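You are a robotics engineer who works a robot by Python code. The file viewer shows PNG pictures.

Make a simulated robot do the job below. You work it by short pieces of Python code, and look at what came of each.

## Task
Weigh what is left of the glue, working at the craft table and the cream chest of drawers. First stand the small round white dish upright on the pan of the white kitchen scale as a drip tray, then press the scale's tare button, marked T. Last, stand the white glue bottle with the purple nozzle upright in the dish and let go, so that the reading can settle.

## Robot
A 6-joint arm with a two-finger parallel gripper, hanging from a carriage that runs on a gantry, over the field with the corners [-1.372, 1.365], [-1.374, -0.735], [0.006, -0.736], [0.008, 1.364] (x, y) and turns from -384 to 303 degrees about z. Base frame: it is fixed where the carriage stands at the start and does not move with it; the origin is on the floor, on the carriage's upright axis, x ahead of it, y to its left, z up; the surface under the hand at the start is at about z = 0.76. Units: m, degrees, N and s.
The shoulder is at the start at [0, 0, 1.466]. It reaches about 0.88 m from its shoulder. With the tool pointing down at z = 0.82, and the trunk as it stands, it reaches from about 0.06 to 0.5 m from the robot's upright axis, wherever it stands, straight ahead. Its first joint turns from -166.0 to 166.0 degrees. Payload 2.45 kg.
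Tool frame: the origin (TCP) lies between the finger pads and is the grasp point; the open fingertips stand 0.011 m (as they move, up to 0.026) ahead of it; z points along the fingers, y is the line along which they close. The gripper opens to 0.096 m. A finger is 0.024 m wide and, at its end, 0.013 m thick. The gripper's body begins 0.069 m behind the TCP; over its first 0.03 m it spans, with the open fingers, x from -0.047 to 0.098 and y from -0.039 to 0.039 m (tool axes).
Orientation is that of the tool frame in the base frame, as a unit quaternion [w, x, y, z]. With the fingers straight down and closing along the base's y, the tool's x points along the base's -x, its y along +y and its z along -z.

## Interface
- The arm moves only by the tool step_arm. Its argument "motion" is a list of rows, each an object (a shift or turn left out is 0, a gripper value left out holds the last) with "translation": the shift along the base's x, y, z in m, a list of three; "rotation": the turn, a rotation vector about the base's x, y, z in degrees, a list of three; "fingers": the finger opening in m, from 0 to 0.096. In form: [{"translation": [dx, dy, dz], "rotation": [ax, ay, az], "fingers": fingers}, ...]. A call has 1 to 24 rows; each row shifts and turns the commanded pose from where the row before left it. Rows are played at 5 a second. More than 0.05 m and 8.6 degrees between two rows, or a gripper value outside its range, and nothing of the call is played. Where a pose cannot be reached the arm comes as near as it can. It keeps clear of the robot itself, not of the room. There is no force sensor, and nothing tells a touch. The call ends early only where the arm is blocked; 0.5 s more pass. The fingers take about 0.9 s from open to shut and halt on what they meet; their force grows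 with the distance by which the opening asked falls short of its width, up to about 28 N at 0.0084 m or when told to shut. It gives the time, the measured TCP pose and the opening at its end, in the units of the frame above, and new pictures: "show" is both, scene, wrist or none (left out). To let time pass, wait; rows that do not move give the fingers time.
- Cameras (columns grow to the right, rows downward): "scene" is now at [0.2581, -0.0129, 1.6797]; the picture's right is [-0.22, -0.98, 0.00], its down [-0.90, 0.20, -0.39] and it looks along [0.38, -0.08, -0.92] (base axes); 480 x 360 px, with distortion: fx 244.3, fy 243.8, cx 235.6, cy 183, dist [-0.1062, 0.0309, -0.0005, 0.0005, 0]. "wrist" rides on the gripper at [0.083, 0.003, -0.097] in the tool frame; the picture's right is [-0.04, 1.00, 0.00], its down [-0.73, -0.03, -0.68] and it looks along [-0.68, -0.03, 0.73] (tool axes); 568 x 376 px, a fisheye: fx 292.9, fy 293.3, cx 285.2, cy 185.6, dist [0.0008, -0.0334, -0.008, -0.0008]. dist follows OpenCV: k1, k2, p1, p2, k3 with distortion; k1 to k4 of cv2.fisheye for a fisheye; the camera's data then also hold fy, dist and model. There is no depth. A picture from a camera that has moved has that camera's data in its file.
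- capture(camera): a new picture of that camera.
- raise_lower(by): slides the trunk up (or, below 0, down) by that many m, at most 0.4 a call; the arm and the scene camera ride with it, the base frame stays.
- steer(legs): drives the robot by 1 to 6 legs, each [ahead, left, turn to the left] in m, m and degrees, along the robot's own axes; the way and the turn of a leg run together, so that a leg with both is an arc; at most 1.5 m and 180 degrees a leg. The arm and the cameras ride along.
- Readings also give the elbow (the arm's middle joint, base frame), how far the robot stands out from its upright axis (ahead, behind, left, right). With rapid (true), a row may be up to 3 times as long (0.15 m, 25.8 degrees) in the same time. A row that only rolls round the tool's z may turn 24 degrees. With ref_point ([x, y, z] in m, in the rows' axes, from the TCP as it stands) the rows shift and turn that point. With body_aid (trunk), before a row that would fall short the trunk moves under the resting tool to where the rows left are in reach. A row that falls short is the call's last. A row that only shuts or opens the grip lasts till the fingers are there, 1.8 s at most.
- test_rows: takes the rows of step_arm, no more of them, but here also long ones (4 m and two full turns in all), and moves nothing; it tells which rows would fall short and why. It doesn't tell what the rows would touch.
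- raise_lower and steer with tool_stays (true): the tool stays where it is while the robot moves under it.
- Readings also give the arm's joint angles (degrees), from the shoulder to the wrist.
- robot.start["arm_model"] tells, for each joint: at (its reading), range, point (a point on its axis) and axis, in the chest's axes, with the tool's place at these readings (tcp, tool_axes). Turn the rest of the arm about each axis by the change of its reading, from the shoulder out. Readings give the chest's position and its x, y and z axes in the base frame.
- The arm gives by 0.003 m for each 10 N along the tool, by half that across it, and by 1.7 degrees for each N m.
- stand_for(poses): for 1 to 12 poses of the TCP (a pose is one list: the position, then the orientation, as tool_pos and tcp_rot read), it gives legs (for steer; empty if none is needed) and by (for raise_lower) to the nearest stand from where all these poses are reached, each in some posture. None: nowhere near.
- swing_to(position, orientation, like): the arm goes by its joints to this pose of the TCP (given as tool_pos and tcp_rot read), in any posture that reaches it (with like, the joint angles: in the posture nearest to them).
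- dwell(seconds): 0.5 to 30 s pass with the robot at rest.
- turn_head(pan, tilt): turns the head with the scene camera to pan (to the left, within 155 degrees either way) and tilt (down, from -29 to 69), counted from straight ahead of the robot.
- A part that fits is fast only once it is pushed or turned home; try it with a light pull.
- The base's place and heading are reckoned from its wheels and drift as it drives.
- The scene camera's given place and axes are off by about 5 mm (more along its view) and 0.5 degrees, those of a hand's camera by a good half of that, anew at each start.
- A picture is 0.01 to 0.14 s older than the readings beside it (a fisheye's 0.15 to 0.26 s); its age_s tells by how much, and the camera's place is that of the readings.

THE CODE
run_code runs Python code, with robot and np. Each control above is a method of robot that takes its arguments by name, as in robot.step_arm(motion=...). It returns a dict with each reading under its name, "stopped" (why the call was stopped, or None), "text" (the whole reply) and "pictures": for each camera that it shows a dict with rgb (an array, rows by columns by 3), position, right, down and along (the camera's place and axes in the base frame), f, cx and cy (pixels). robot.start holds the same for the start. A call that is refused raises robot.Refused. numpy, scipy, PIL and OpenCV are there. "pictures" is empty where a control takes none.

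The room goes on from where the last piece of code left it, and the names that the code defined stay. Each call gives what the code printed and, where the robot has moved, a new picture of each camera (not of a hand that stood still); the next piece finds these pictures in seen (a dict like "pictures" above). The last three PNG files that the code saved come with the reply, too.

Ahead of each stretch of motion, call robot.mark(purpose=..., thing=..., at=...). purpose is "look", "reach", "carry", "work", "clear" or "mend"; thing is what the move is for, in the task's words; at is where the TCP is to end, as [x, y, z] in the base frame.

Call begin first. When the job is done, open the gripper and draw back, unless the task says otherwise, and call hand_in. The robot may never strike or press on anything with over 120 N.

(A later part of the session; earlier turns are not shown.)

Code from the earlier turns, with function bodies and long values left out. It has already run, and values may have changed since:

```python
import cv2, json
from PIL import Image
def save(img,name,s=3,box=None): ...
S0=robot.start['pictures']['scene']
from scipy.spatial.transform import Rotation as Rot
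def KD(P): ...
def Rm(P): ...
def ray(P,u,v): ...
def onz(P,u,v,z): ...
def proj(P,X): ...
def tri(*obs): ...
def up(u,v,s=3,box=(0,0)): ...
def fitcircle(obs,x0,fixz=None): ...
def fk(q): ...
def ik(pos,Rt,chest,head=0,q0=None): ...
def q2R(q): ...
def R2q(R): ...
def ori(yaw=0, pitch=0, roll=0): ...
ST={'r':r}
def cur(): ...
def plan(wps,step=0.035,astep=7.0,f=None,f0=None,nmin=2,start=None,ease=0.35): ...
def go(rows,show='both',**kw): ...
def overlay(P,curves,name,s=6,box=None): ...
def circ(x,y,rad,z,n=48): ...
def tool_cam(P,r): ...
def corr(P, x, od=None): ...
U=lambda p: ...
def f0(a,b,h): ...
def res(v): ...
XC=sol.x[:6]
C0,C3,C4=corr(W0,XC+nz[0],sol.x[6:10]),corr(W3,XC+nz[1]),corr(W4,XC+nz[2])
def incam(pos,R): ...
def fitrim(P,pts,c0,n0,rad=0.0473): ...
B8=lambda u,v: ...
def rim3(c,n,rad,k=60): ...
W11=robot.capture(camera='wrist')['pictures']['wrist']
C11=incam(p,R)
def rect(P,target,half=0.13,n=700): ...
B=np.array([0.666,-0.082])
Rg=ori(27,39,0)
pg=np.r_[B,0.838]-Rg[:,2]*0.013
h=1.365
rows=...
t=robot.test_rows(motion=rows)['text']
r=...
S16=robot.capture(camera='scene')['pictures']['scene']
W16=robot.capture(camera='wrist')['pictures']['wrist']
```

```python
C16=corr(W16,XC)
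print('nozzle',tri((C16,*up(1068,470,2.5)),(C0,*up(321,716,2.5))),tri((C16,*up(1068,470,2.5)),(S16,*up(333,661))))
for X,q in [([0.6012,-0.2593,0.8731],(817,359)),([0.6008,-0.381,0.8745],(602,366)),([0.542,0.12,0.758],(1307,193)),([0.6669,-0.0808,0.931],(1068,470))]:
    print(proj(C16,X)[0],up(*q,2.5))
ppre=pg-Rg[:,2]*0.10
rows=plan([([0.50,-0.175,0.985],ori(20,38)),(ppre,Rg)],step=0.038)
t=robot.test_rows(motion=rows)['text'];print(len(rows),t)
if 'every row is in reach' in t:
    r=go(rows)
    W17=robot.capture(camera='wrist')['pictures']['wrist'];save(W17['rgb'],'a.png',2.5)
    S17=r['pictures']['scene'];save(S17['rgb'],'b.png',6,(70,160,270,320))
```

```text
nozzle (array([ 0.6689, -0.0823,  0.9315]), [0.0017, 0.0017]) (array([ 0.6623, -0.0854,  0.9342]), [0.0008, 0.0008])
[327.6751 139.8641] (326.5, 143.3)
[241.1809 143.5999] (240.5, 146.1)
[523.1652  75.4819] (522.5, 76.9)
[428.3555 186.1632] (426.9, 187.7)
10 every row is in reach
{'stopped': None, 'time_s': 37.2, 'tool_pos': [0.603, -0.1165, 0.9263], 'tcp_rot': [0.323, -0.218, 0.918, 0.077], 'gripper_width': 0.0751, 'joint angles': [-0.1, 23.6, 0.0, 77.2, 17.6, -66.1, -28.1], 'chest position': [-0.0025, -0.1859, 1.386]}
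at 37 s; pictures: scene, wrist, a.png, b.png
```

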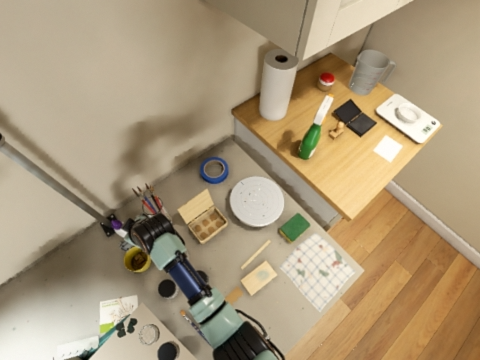

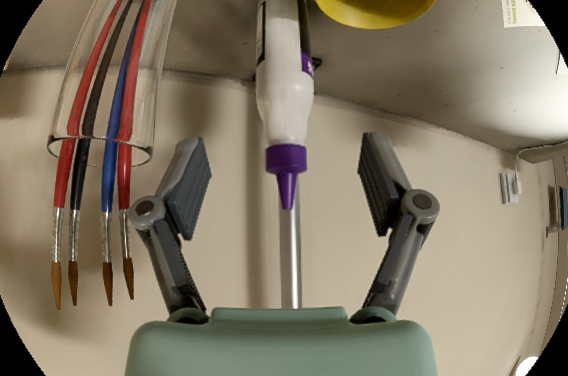

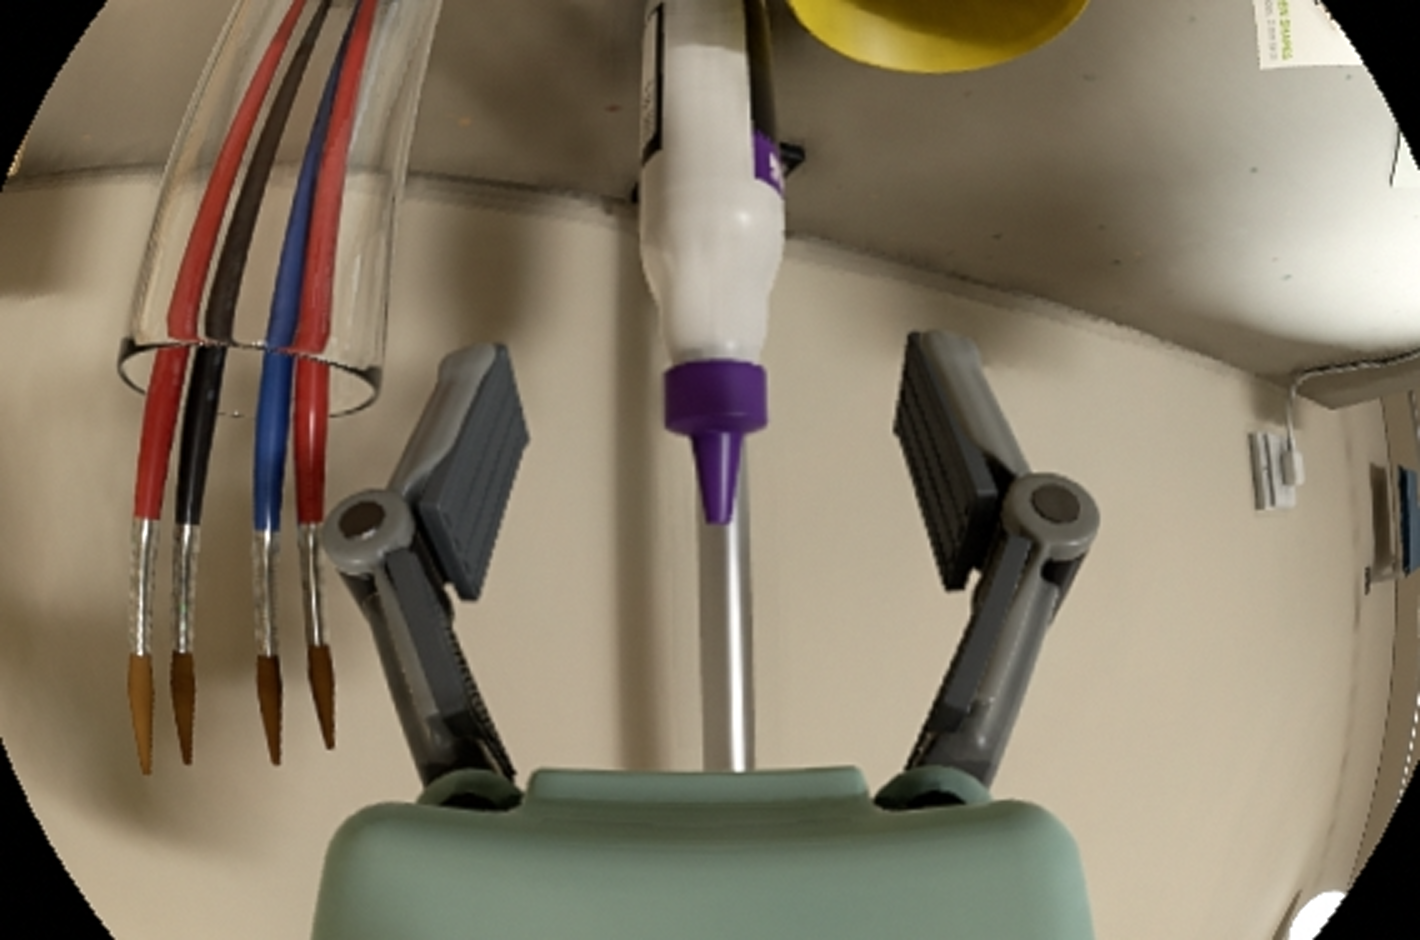

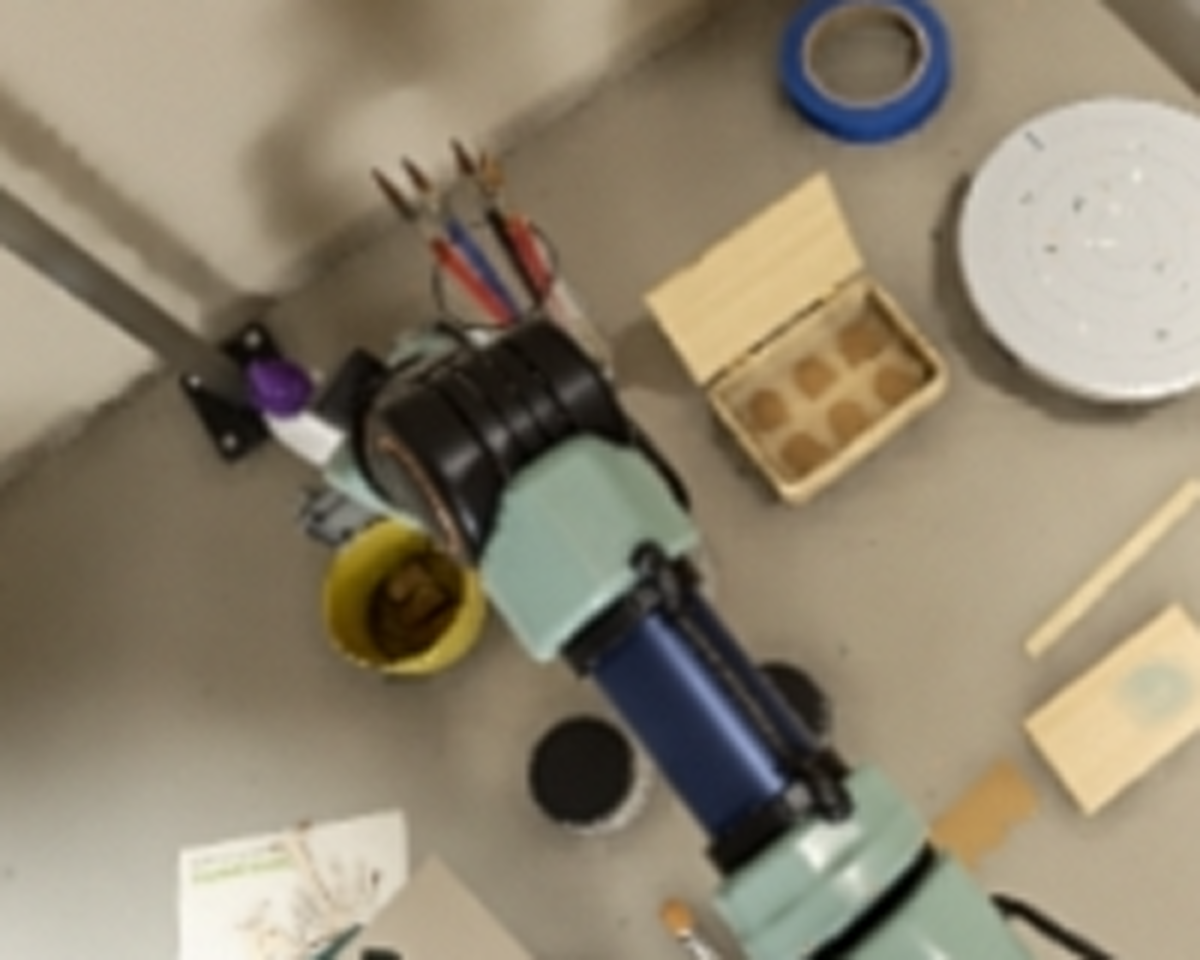

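```python
C17=corr(W17,XC)
print('nozzle',tri((C17,*up(718,523,2.5)),(C16,*up(1068,470,2.5))),tri((C17,*up(718,523,2.5)),(C0,*up(321,716,2.5))))
print('card',onz(C17,*up(1262,69,2.5),0.758),onz(C16,*up(1246,120,2.5),0.758))
for a,b in [((330,749),(924,571)),((277,765),(904,576)),((146,775),(861,578))]:
    print('brush',tri((C17,*up(*a,2.5)),(C16,*up(*b,2.5))))
def side(P,c,n=900,half=0.11,zc=0.85):
    # picture on the upright plane through the bottle's axis, facing the camera
    o=np.array(P['position']);d=np.r_[c,0]-o;d[2]=0;d/=np.linalg.norm(d);rg=np.cross(d,[0,0,1.])
    gx=np.linspace(-half/2,half/2,n//2);gz=np.linspace(half,-half,n)
    X=np.r_[c,zc]+gx[None,:,None]*rg+gz[:,None,None]*np.array([0,0,1.])
    uv=proj(P,X.reshape(-1,3)).reshape(n,n//2,2).astype(np.float32)
    im=cv2.remap(P['rgb'],uv[...,0],uv[...,1],cv2.INTER_CUBIC).copy()
    for z in np.arange(0.76,0.95,0.02):
        v=int(round((zc+half-z)/(2*half)*(n-1)));cv2.line(im,(0,v),(40,v),(255,0,0),1);cv2.putText(im,'%.2f'%z,(42,v+4),0,.45,(255,0,0))
    cv2.line(im,(n//4,0),(n//4,n),(0,255,0),1)
    print(np.degrees(np.arctan2(d[1],d[0])),np.linalg.norm(np.r_[c,o[2]]-o),o[2])
    return im
Image.fromarray(np.hstack([side(C17,[0.667,-0.083]),side(C4,[0.6669,-0.0808]),side(C16,[0.667,-0.083])])).save('a.png')
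```

```text
nozzle (array([ 0.6747, -0.079 ,  0.9321]), [0.0009, 0.0009]) (array([ 0.6671, -0.0812,  0.9318]), [0.0012, 0.0012])
card [0.5447 0.1202 0.758 ] [0.4882 0.0099 0.758 ]
brush (array([ 0.6874, -0.1866,  0.9935]), [0.0003, 0.0003])
brush (array([ 0.6815, -0.2016,  0.9966]), [0.0007, 0.0007])
brush (array([ 0.6599, -0.2341,  0.9972]), [0.0002, 0.0002])
25.342246111837333 0.1977706910293589 0.9476799019573277
38.92556456094749 0.45638704807974767 0.9443379604455611
27.0092558930221 0.5042433166877367 1.0201769605570499
at 37 s; pictures: a.png
```

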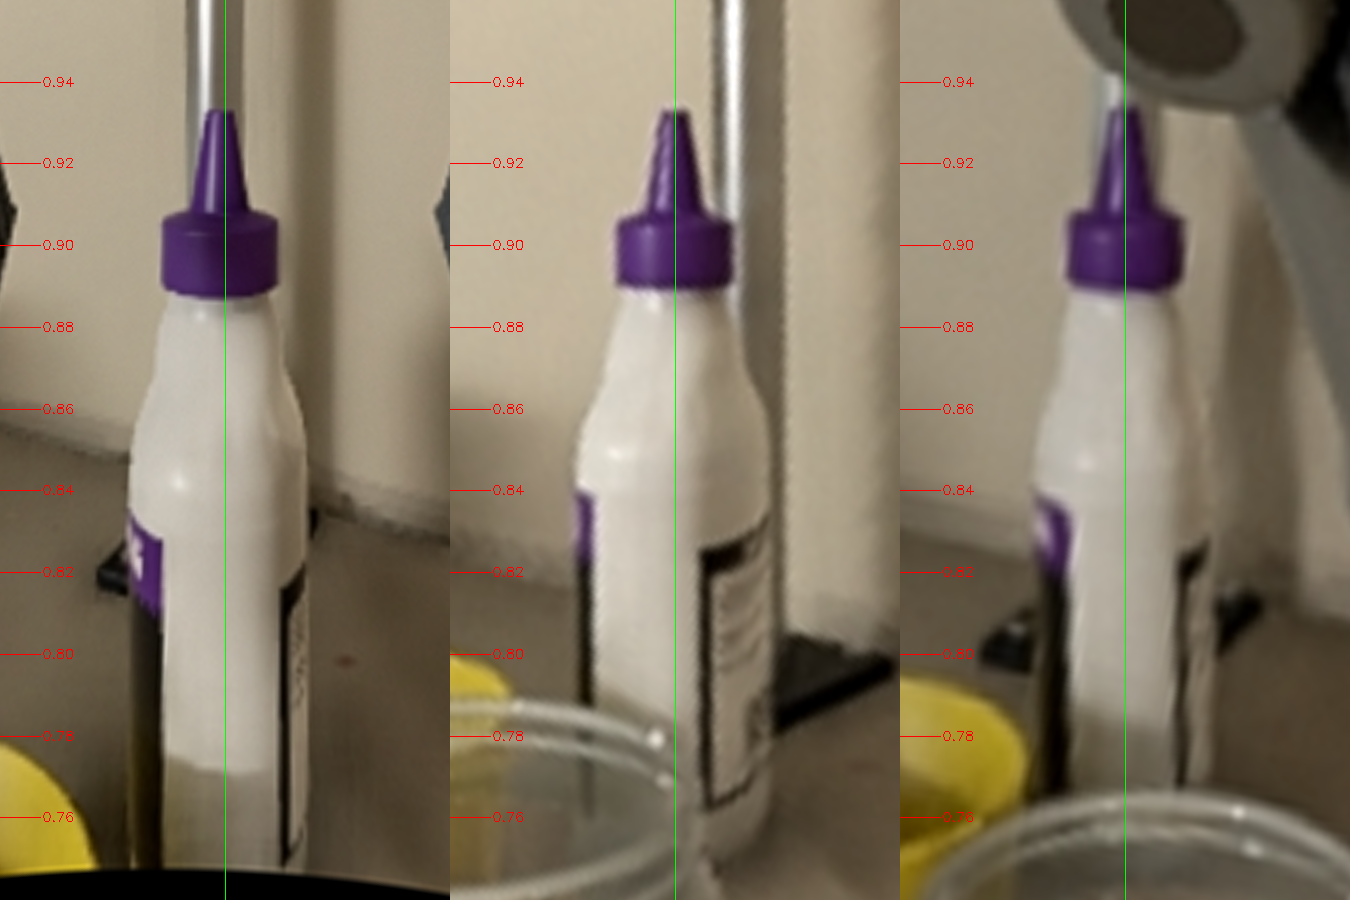

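```python
B=np.array([0.6675,-0.0815])
pg=np.r_[B,0.840]-Rg[:,2]*0.010;print(pg)
rows=plan([(pg-Rg[:,2]*0.05,Rg),(pg,Rg)],step=0.02,ease=0.5)
t=robot.test_rows(motion=rows)['text'];print(len(rows),t)
if 'every row is in reach' in t:
    r=go(rows)
    W18=robot.capture(camera='wrist')['pictures']['wrist'];save(W18['rgb'],'a.png',2.5)
    S18=r['pictures']['scene'];save(S18['rgb'],'b.png',6,(70,160,270,320))
```

```text
[ 0.6619 -0.0844  0.8478]
6 every row is in reach
{'stopped': None, 'time_s': 38.9, 'tool_pos': [0.6609, -0.0832, 0.8477], 'tcp_rot': [0.326, -0.223, 0.915, 0.076], 'gripper_width': 0.0751, 'joint angles': [-3.5, 41.3, 0.0, 31.6, 23.1, -38.4, -37.1], 'chest position': [-0.0024, -0.1859, 1.386]}
at 39 s; pictures: scene, wrist, a.png, b.png
```

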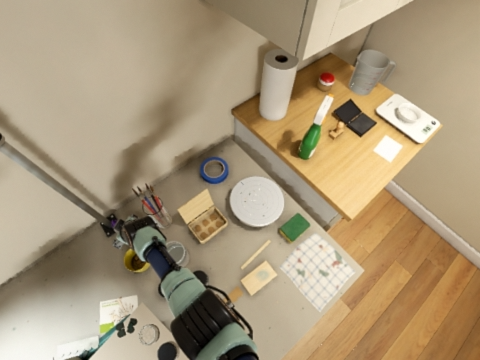

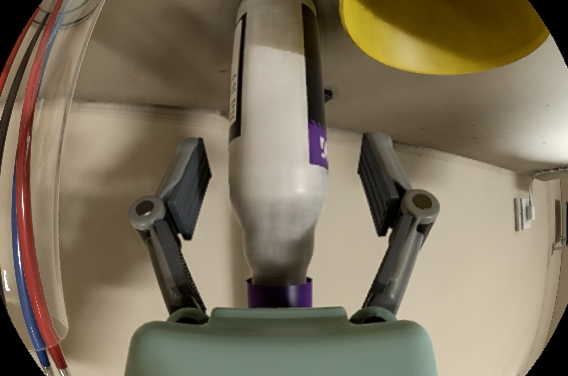

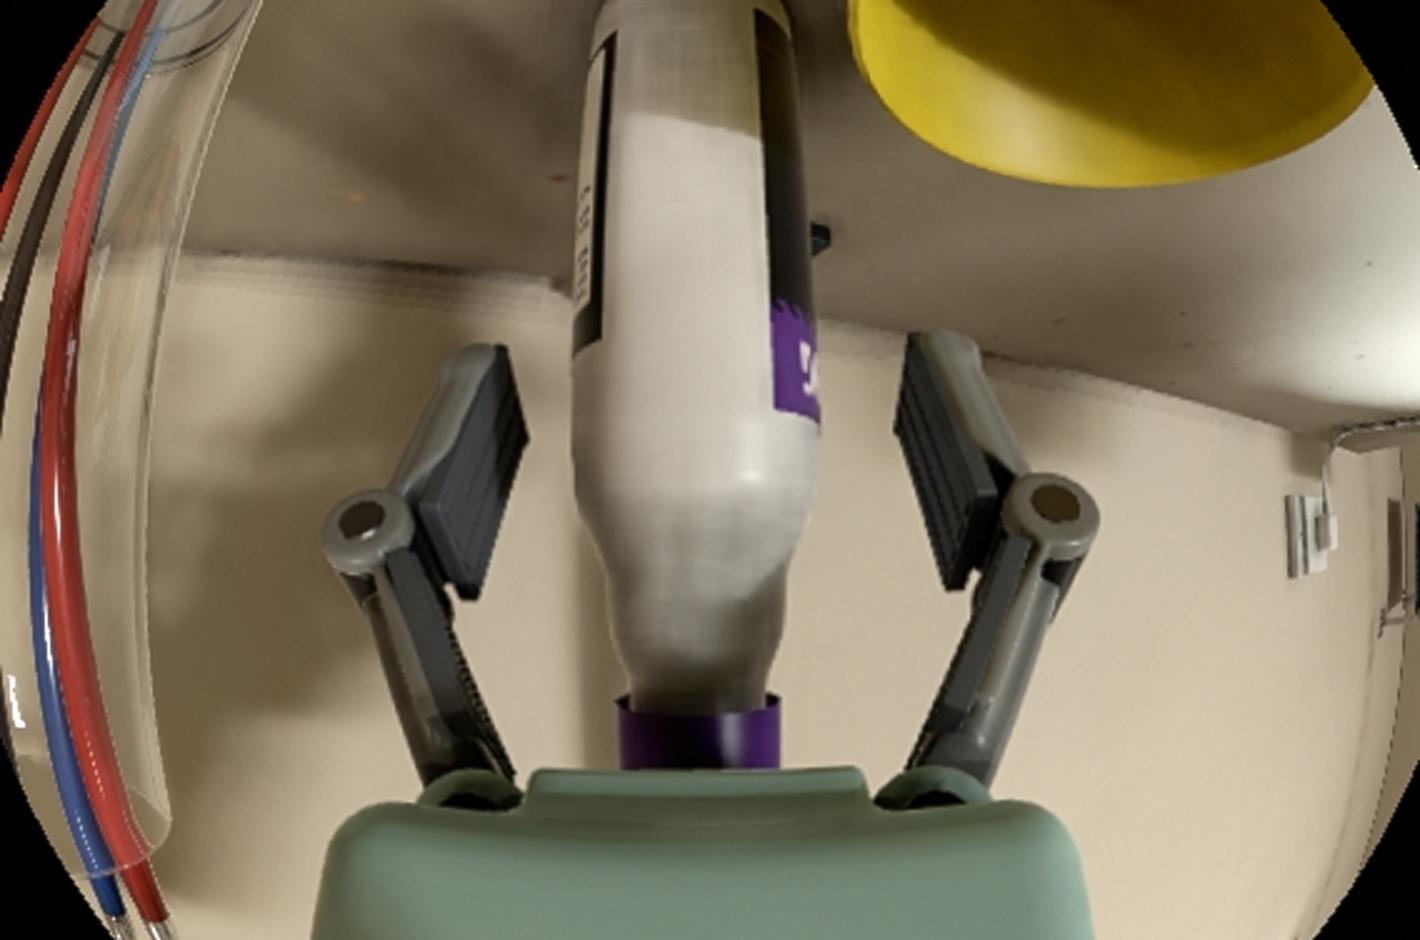

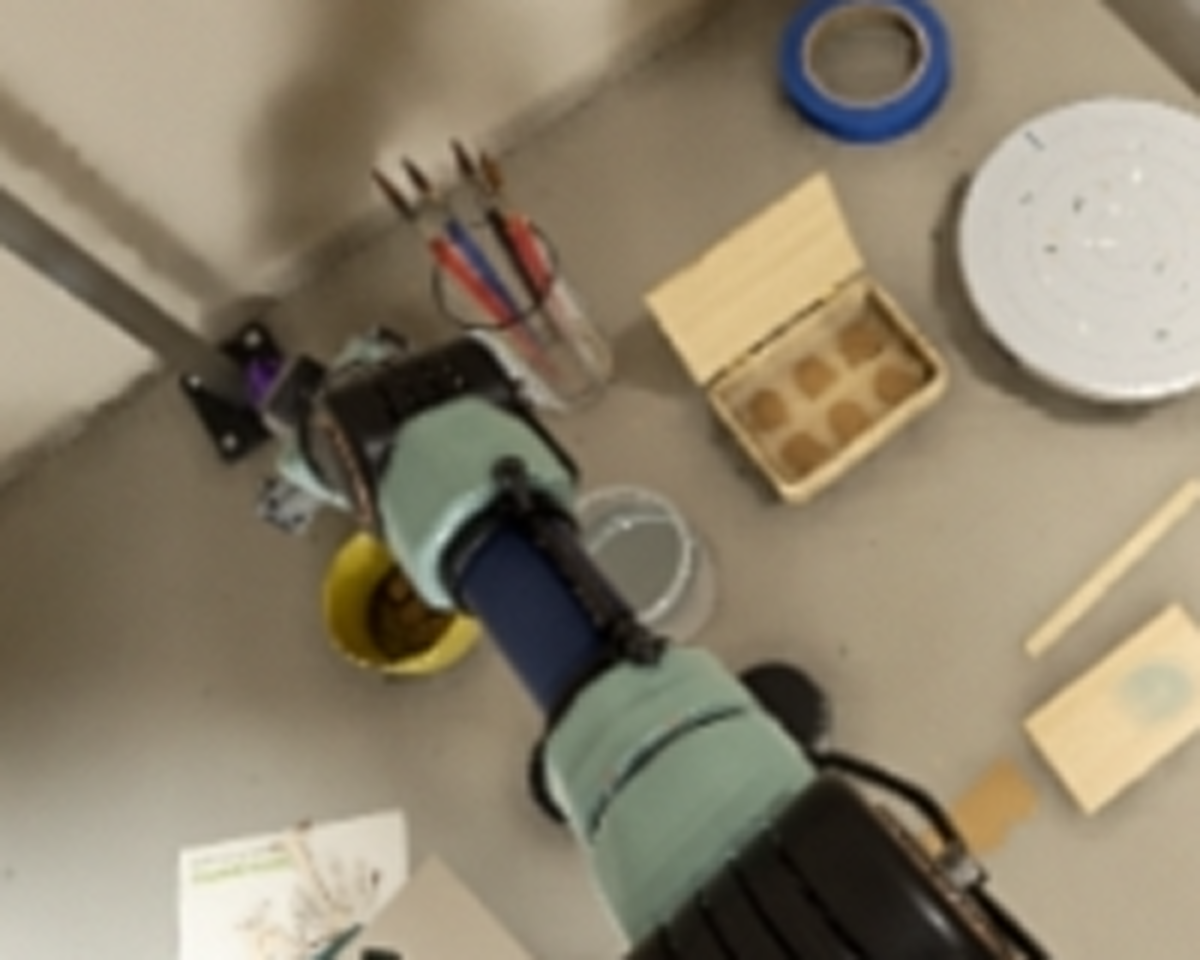

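```python
p,R=cur();C18=incam(p,R);C18['rgb']=W18['rgb']
sh=-R[:,1]*0.0025
r=go([{'translation':sh.tolist(),'fingers':0.06},{'fingers':0.048},{'fingers':0.036},{}])
W19=robot.capture(camera='wrist')['pictures']['wrist'];save(W19['rgb'],'a.png',2.5)
p,R=cur();C19=incam(p,R);C19['rgb']=W19['rgb'];P19=(p.copy(),R.copy())
Image.fromarray(np.hstack([side(C17,B),side(C18,B),side(C19,B)])).save('b.png')
```

```text
{'stopped': None, 'time_s': 40.1, 'tool_pos': [0.6614, -0.0844, 0.8472], 'tcp_rot': [0.325, -0.223, 0.916, 0.076], 'gripper_width': 0.0415, 'joint angles': [-3.2, 41.6, 0.0, 31.0, 23.5, -38.2, -37.6], 'chest position': [-0.0023, -0.1859, 1.386]}
25.671165147012417 0.19886788808813974 0.9476799019573277
25.00683358658313 0.13052370539924116 0.868811084791149
25.56572802045714 0.13053119113181869 0.8686203387225865
at 40 s; pictures: scene, wrist, a.png, b.png
```

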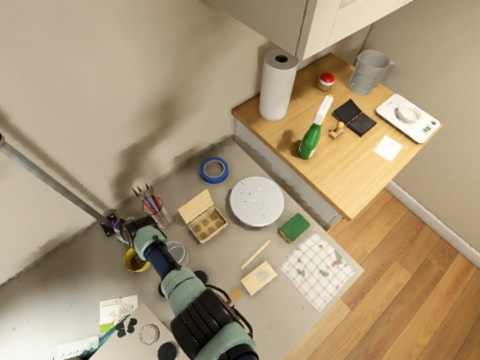

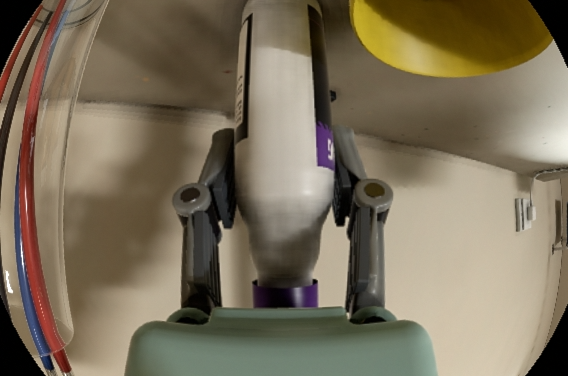

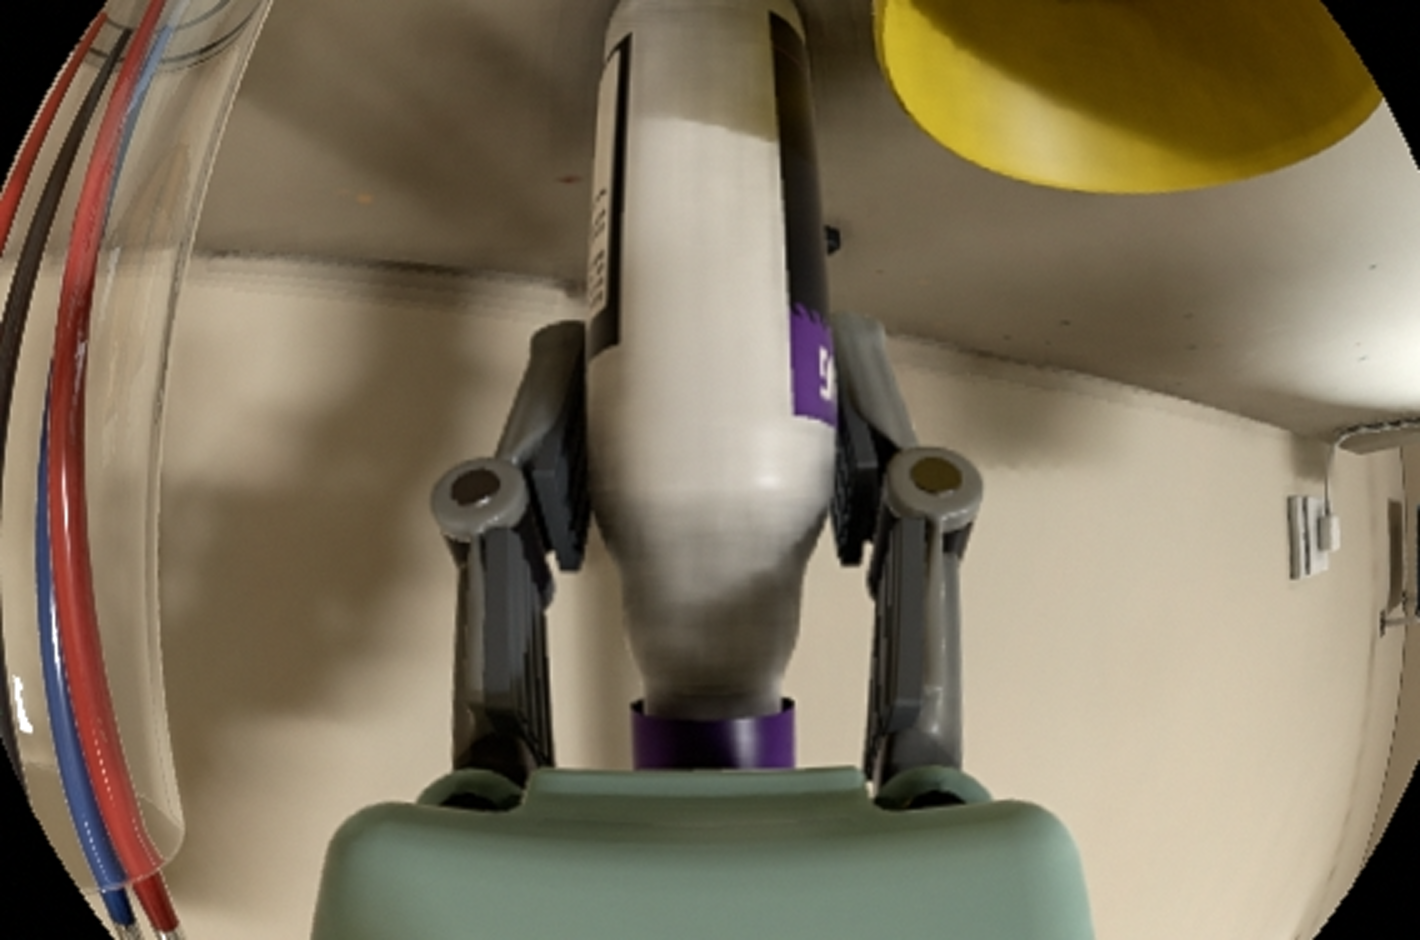

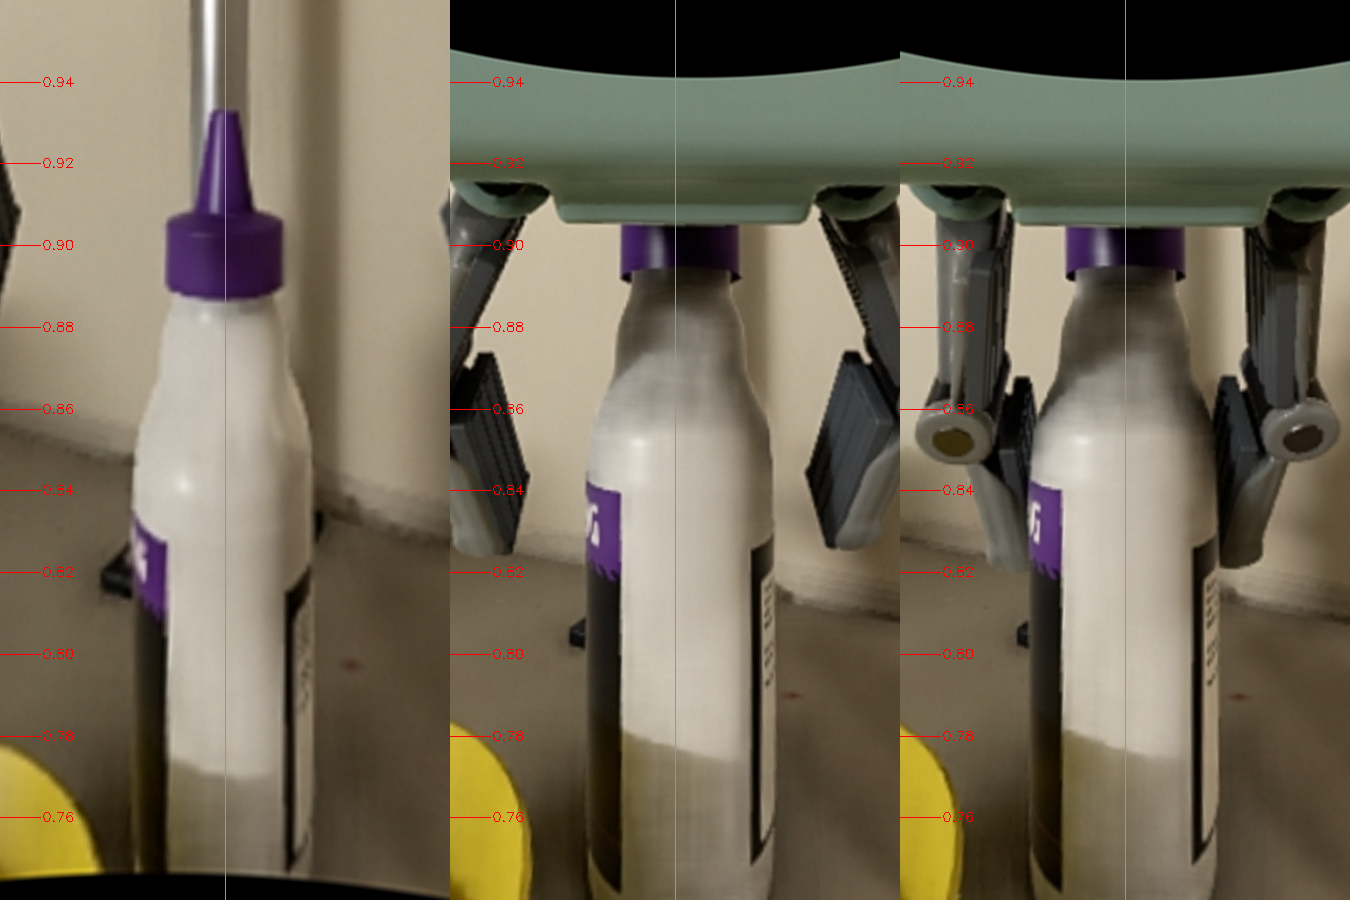

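```python
p,R=P19
bT=R.T@(np.r_[B,0.757]-p);aT=R.T@np.array([0,0,1.]);print('base in tool',bT,aT)
print('label',tri((C17,*up(755,178,2.5)),(C18,*up(776,409,2.5))),tri((C17,*up(663,150,2.5)),(C18,*up(602,341,2.5))))
print('level',tri((C17,*up(705,45,2.5)),(C18,*up(685,120,2.5))))
for yaw in (-53,-70,-80,-90):
    Rq=ori(yaw,39);pq=np.array([0.337,-1.181,0.919])-Rq@bT
    print(yaw,pq,ik(pq,Rq,np.array([0.002,-.727,1.386])),proj(incam(pq,Rq),[[0.245,-1.17,.915],[0.245,-1.205,.915]]))
    print(ik(np.array([.29,-1.03,1.065]),Rq,np.array([0.002,-.727,1.386])))
C11['rgb']=W11['rgb']
c=np.array([0.3372,-1.1808])
overlay(C11,[circ(*c,.0473,.9433),circ(*c,.0395,.920),circ(*c,.034,.920)],'a.png',7,(385,60,555,235))
```

```text
base in tool [0.0515 0.0003 0.0744] [-0.6292 -0.0057 -0.7772]
label (array([ 0.634 , -0.085 ,  0.8467]), [0.0007, 0.0007]) (array([ 0.644 , -0.1069,  0.8368]), [0.0008, 0.0008])
level (array([ 0.6357, -0.0977,  0.8018]), [0.0008, 0.0008])
-53 [ 0.3327 -1.1758  1.0092] (array([ 53.8,  16.9,   0. , 103.7,   0.5, -81.6,  -0.7]), 0.0, array([[ 0.083, -0.838,  1.058],
       [ 0.249, -1.064,  1.181]])) [[128.6899 -41.6721]
 [114.9594   2.1707]]
(array([ 43.2,   2.4,   0. , 136.1,  -6.2, -99.8,   6.6]), 0.0, array([[ 0.039, -0.762,  1.034],
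       [ 0.206, -0.919,  1.237]]))
-70 [ 0.3344 -1.1747  1.0092] (array([ 48. ,  18.1,   0. , 102. , -13.7, -83.3,  19. ]), 0.0, array([[ 0.099, -0.834,  1.061],
       [ 0.287, -1.044,  1.181]])) [[118.569   -6.3831]
 [125.0299  30.6251]]
(array([  35.6,    4.6,    0. ,  133.3,  -21.4, -103.2,   22.9]), 0.0, array([[ 0.055, -0.765,  1.036],
       [ 0.242, -0.899,  1.237]]))
-80 [ 0.3355 -1.1744  1.0092] (array([ 45.1,  19.9,   0. ,  99.2, -21.2, -85.8,  30.1]), 0.0, array([[ 0.111, -0.836,  1.066],
       [ 0.311, -1.037,  1.181]])) [[120.6289  11.8215]
 [135.7645  44.3007]]
(array([  32.1,    6.8,    0. ,  130.4,  -29.1, -106.5,   31.7]), 0.0, array([[ 0.068, -0.769,  1.039],
       [ 0.266, -0.893,  1.237]]))
-90 [ 0.3367 -1.1742  1.0092] (array([ 42.6,  22.4,   0. ,  95.3, -27.6, -89.1,  40.7]), 0.0, array([[ 0.126, -0.841,  1.073],
       [ 0.337, -1.035,  1.181]])) [[127.1234  27.8162]
 [149.0362  55.8595]]
(array([  29.6,    9.5,    0. ,  126.7,  -35.7, -110.3,   39.9]), 0.0, array([[ 0.084, -0.774,  1.043],
       [ 0.29 , -0.891,  1.237]]))
at 40 s; pictures: a.png
```

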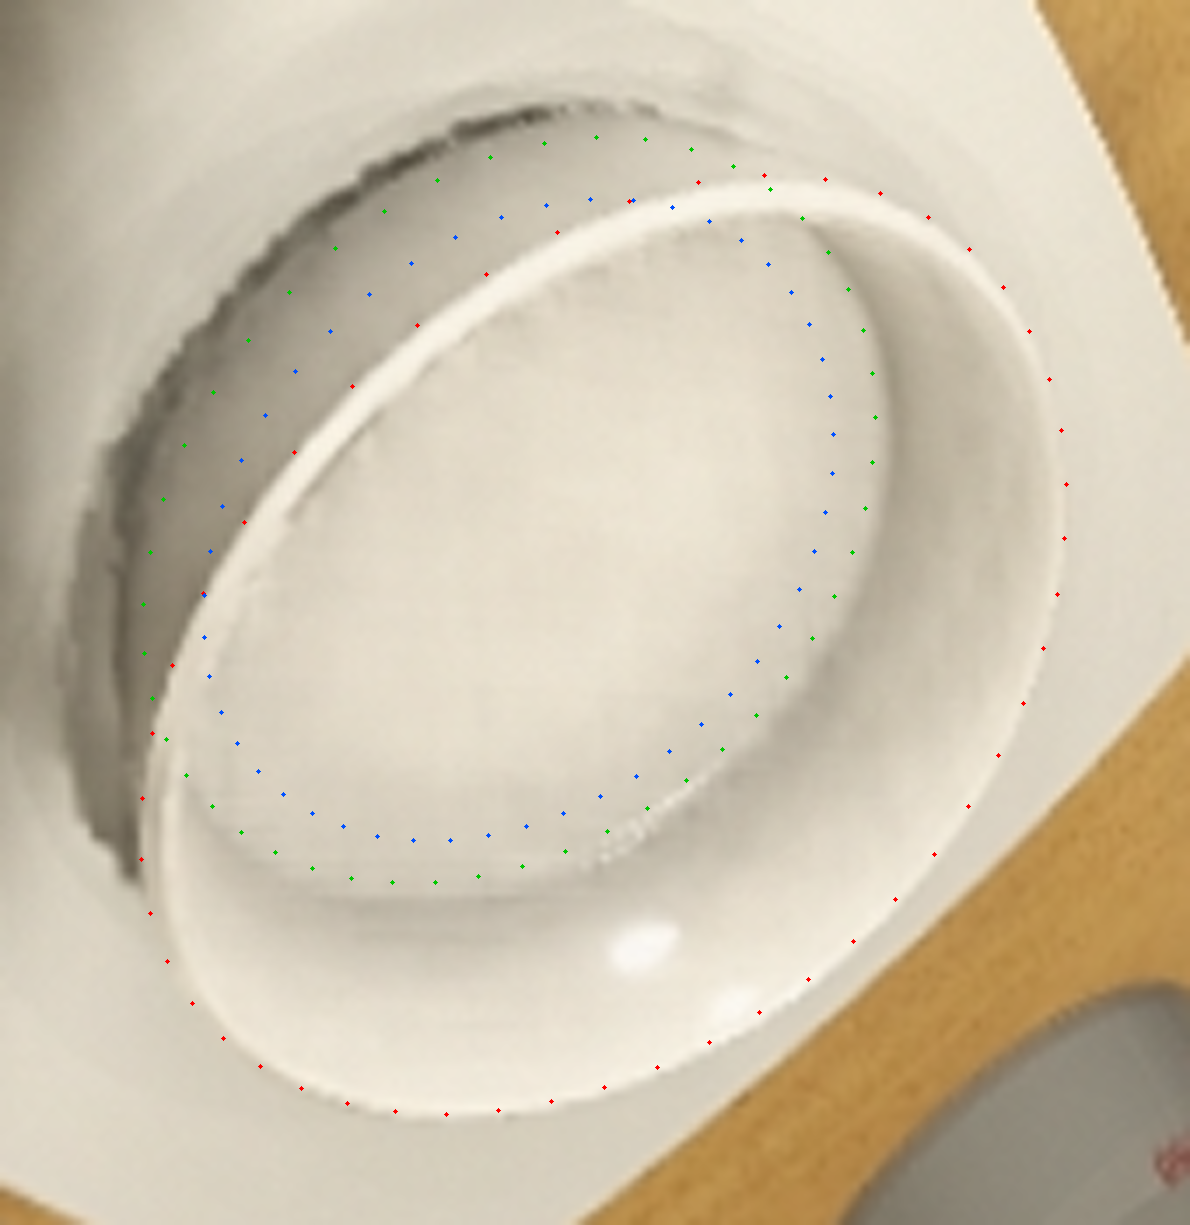

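```python
robot.mark(purpose="carry", thing="white glue bottle with the purple nozzle", at=[0.336,-1.174,1.009])
p,R=cur()
RZ=lambda a:Rot.from_euler('z',a,degrees=True).as_matrix()
Rl=R.copy()
rows=plan([(p+[-0.001,0,0.045],R),(p+[-0.015,-0.006,0.115],R),([0.56,-0.14,1.03],RZ(-12)@R),([0.41,-0.29,1.06],RZ(-55)@R),([0.245,-0.50,1.065],RZ(-112)@R)],step=0.035,astep=6.5)
t=robot.test_rows(motion=rows)['text'];print(len(rows),t)
X=p+np.cumsum([x['translation'] for x in rows],0);print(X)
```

```text
23 every row is in reach
[[ 0.6611 -0.0844  0.8707]
 [ 0.6602 -0.0844  0.8968]
 [ 0.6562 -0.086   0.927 ]
 [ 0.6485 -0.0895  0.9566]
 [ 0.6345 -0.0962  0.9809]
 [ 0.6088 -0.11    1.004 ]
 [ 0.578  -0.128   1.0225]
 [ 0.5505 -0.1471  1.0331]
 [ 0.5245 -0.1688  1.0407]
 [ 0.4983 -0.1936  1.0472]
 [ 0.4725 -0.2204  1.0525]
 [ 0.4472 -0.248   1.0565]
 [ 0.4229 -0.2754  1.0591]
 [ 0.3997 -0.3016  1.0605]
 [ 0.3775 -0.3273  1.0616]
 [ 0.3562 -0.3526  1.0625]
 [ 0.3361 -0.3772  1.0632]
 [ 0.3172 -0.401   1.0638]
 [ 0.2997 -0.4237  1.0643]
 [ 0.2836 -0.4452  1.0646]
 [ 0.2691 -0.4652  1.0649]
 [ 0.2562 -0.4835  1.065 ]
 [ 0.245  -0.5     1.065 ]]
at 40 s; pictures: scene, wrist
```

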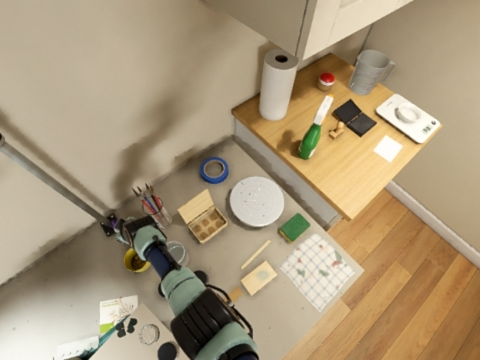

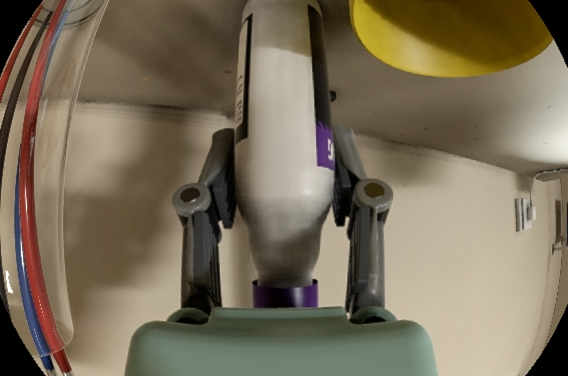

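```python
r=go(rows)
W20=robot.capture(camera='wrist')['pictures']['wrist'];save(W20['rgb'],'a.png',2.5)
S20=r['pictures']['scene'];save(S20['rgb'],'b.png',3)
```

```text
{'stopped': None, 'time_s': 45.2, 'tool_pos': [0.2438, -0.4996, 1.065], 'tcp_rot': [0.246, 0.634, 0.697, -0.227], 'gripper_width': 0.0415, 'joint angles': [37.4, 4.0, 0.0, 133.7, -29.4, -106.9, 31.3], 'chest position': [-0.0025, -0.1858, 1.386]}
at 45 s; pictures: scene, wrist, a.png, b.png
```

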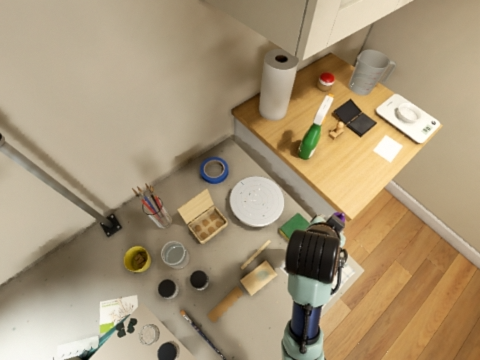

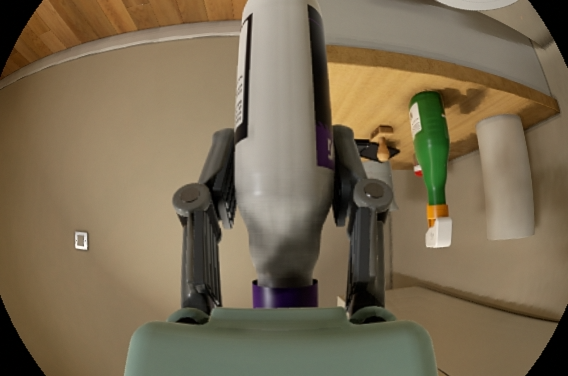

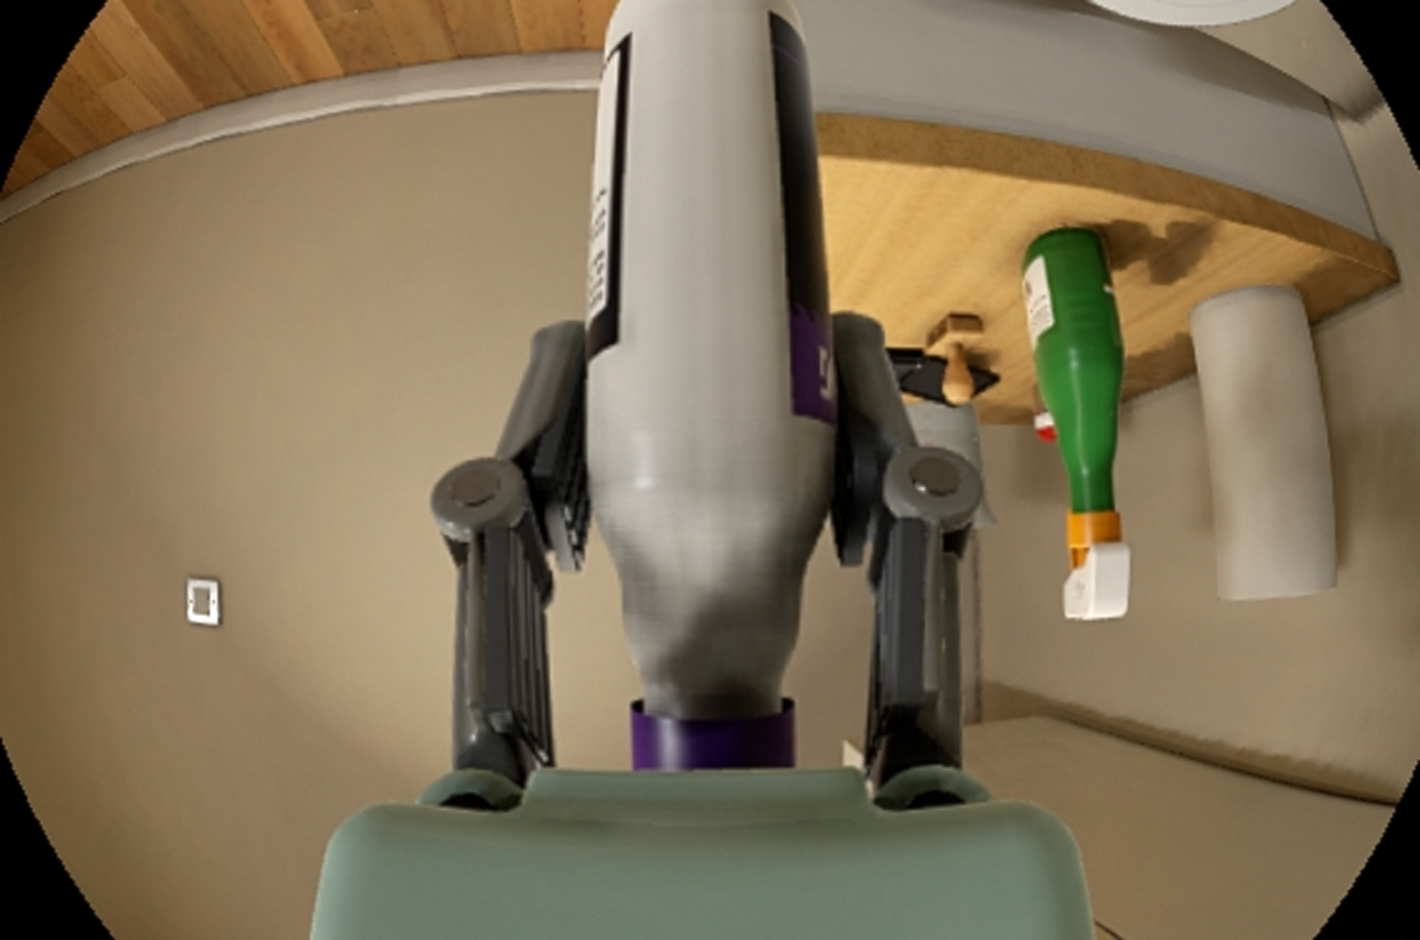

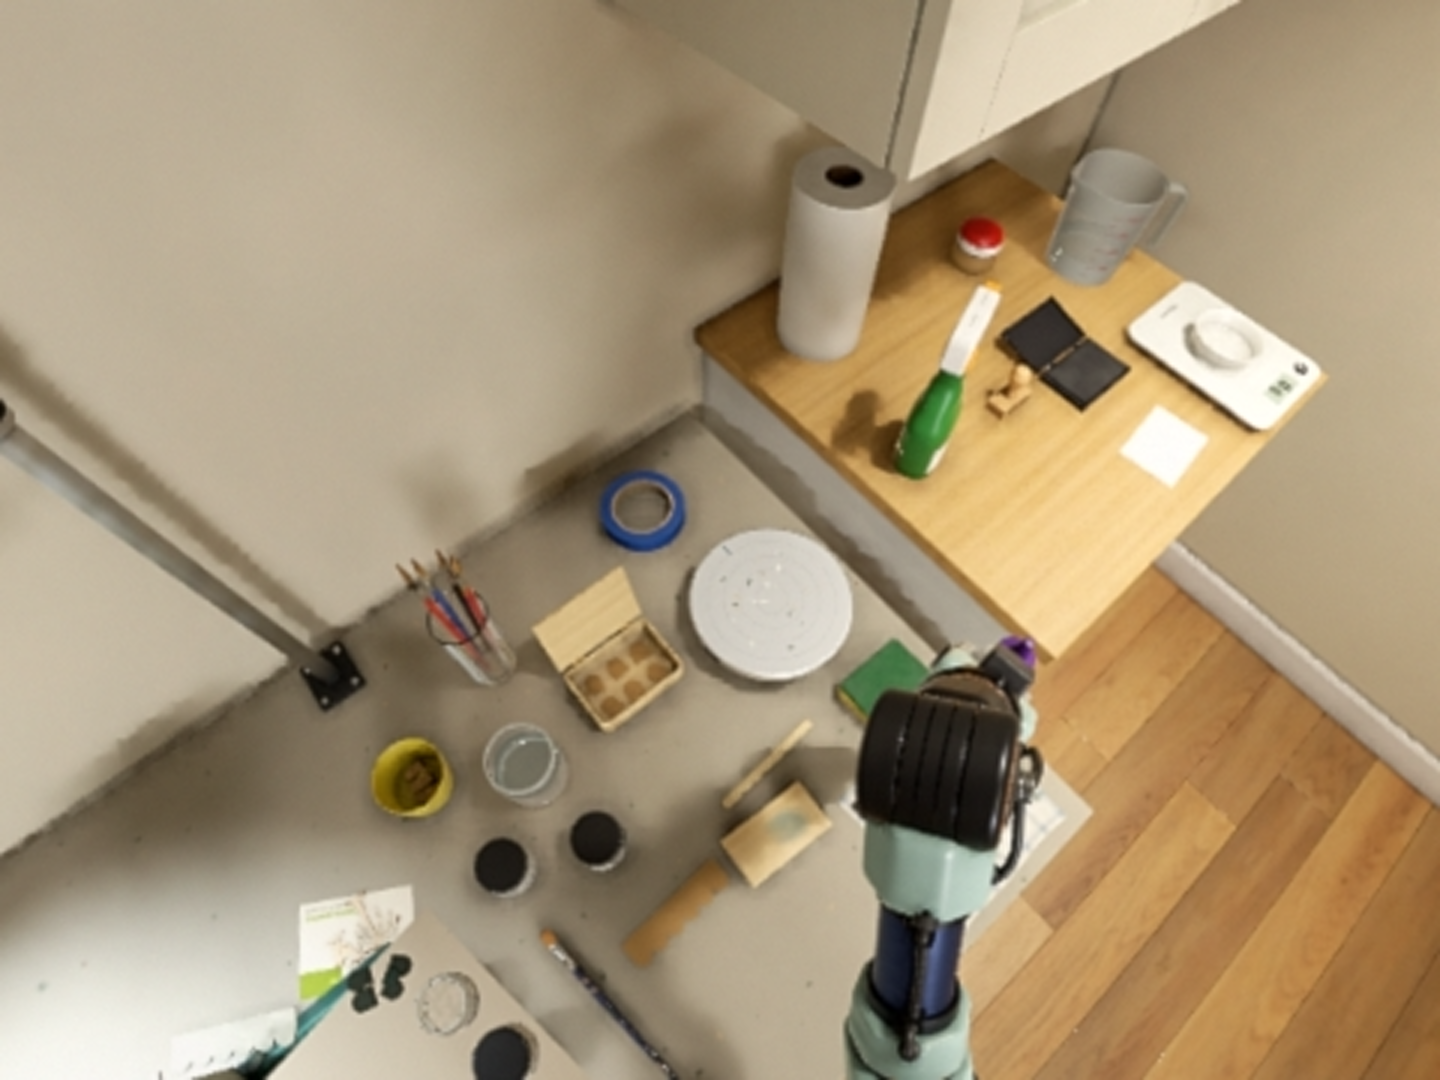

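```python
r=robot.steer(legs=[[0,-0.54,0]]);ST['r']=r
print(r['text'])
S21=r['pictures']['scene'];W21=robot.capture(camera='wrist')['pictures']['wrist']
save(S21['rgb'],'a.png',3);save(W21['rgb'],'b.png',2.5)
```

```text
time_s: 48.3
tool_pos: [0.2477, -1.0207, 1.0636]
tcp_rot: [0.247, 0.636, 0.695, -0.227]
gripper_width: 0.0415
joint angles: [37.5, 4.1, 0.0, 133.6, -29.4, -106.8, 31.3]
elbow: [0.0525, -0.7413, 1.035]
trunk travel left (down, up): [-0.42, 0.182]
robot x, y, heading: [-0.0004, -0.7034, 0.7]
stands out: [0.33, 0.097, 0.097, 0.346]
chest position: [0.0017, -0.7051, 1.3854]
chest axes: [[1.0, 0.0063, -0.0001], [-0.0063, 1.0, 0.0002], [0.0001, -0.0002, 1.0]]
head pan, tilt: [-39.9, 62.0]
at 48 s; pictures: scene, wrist, a.png, b.png
```

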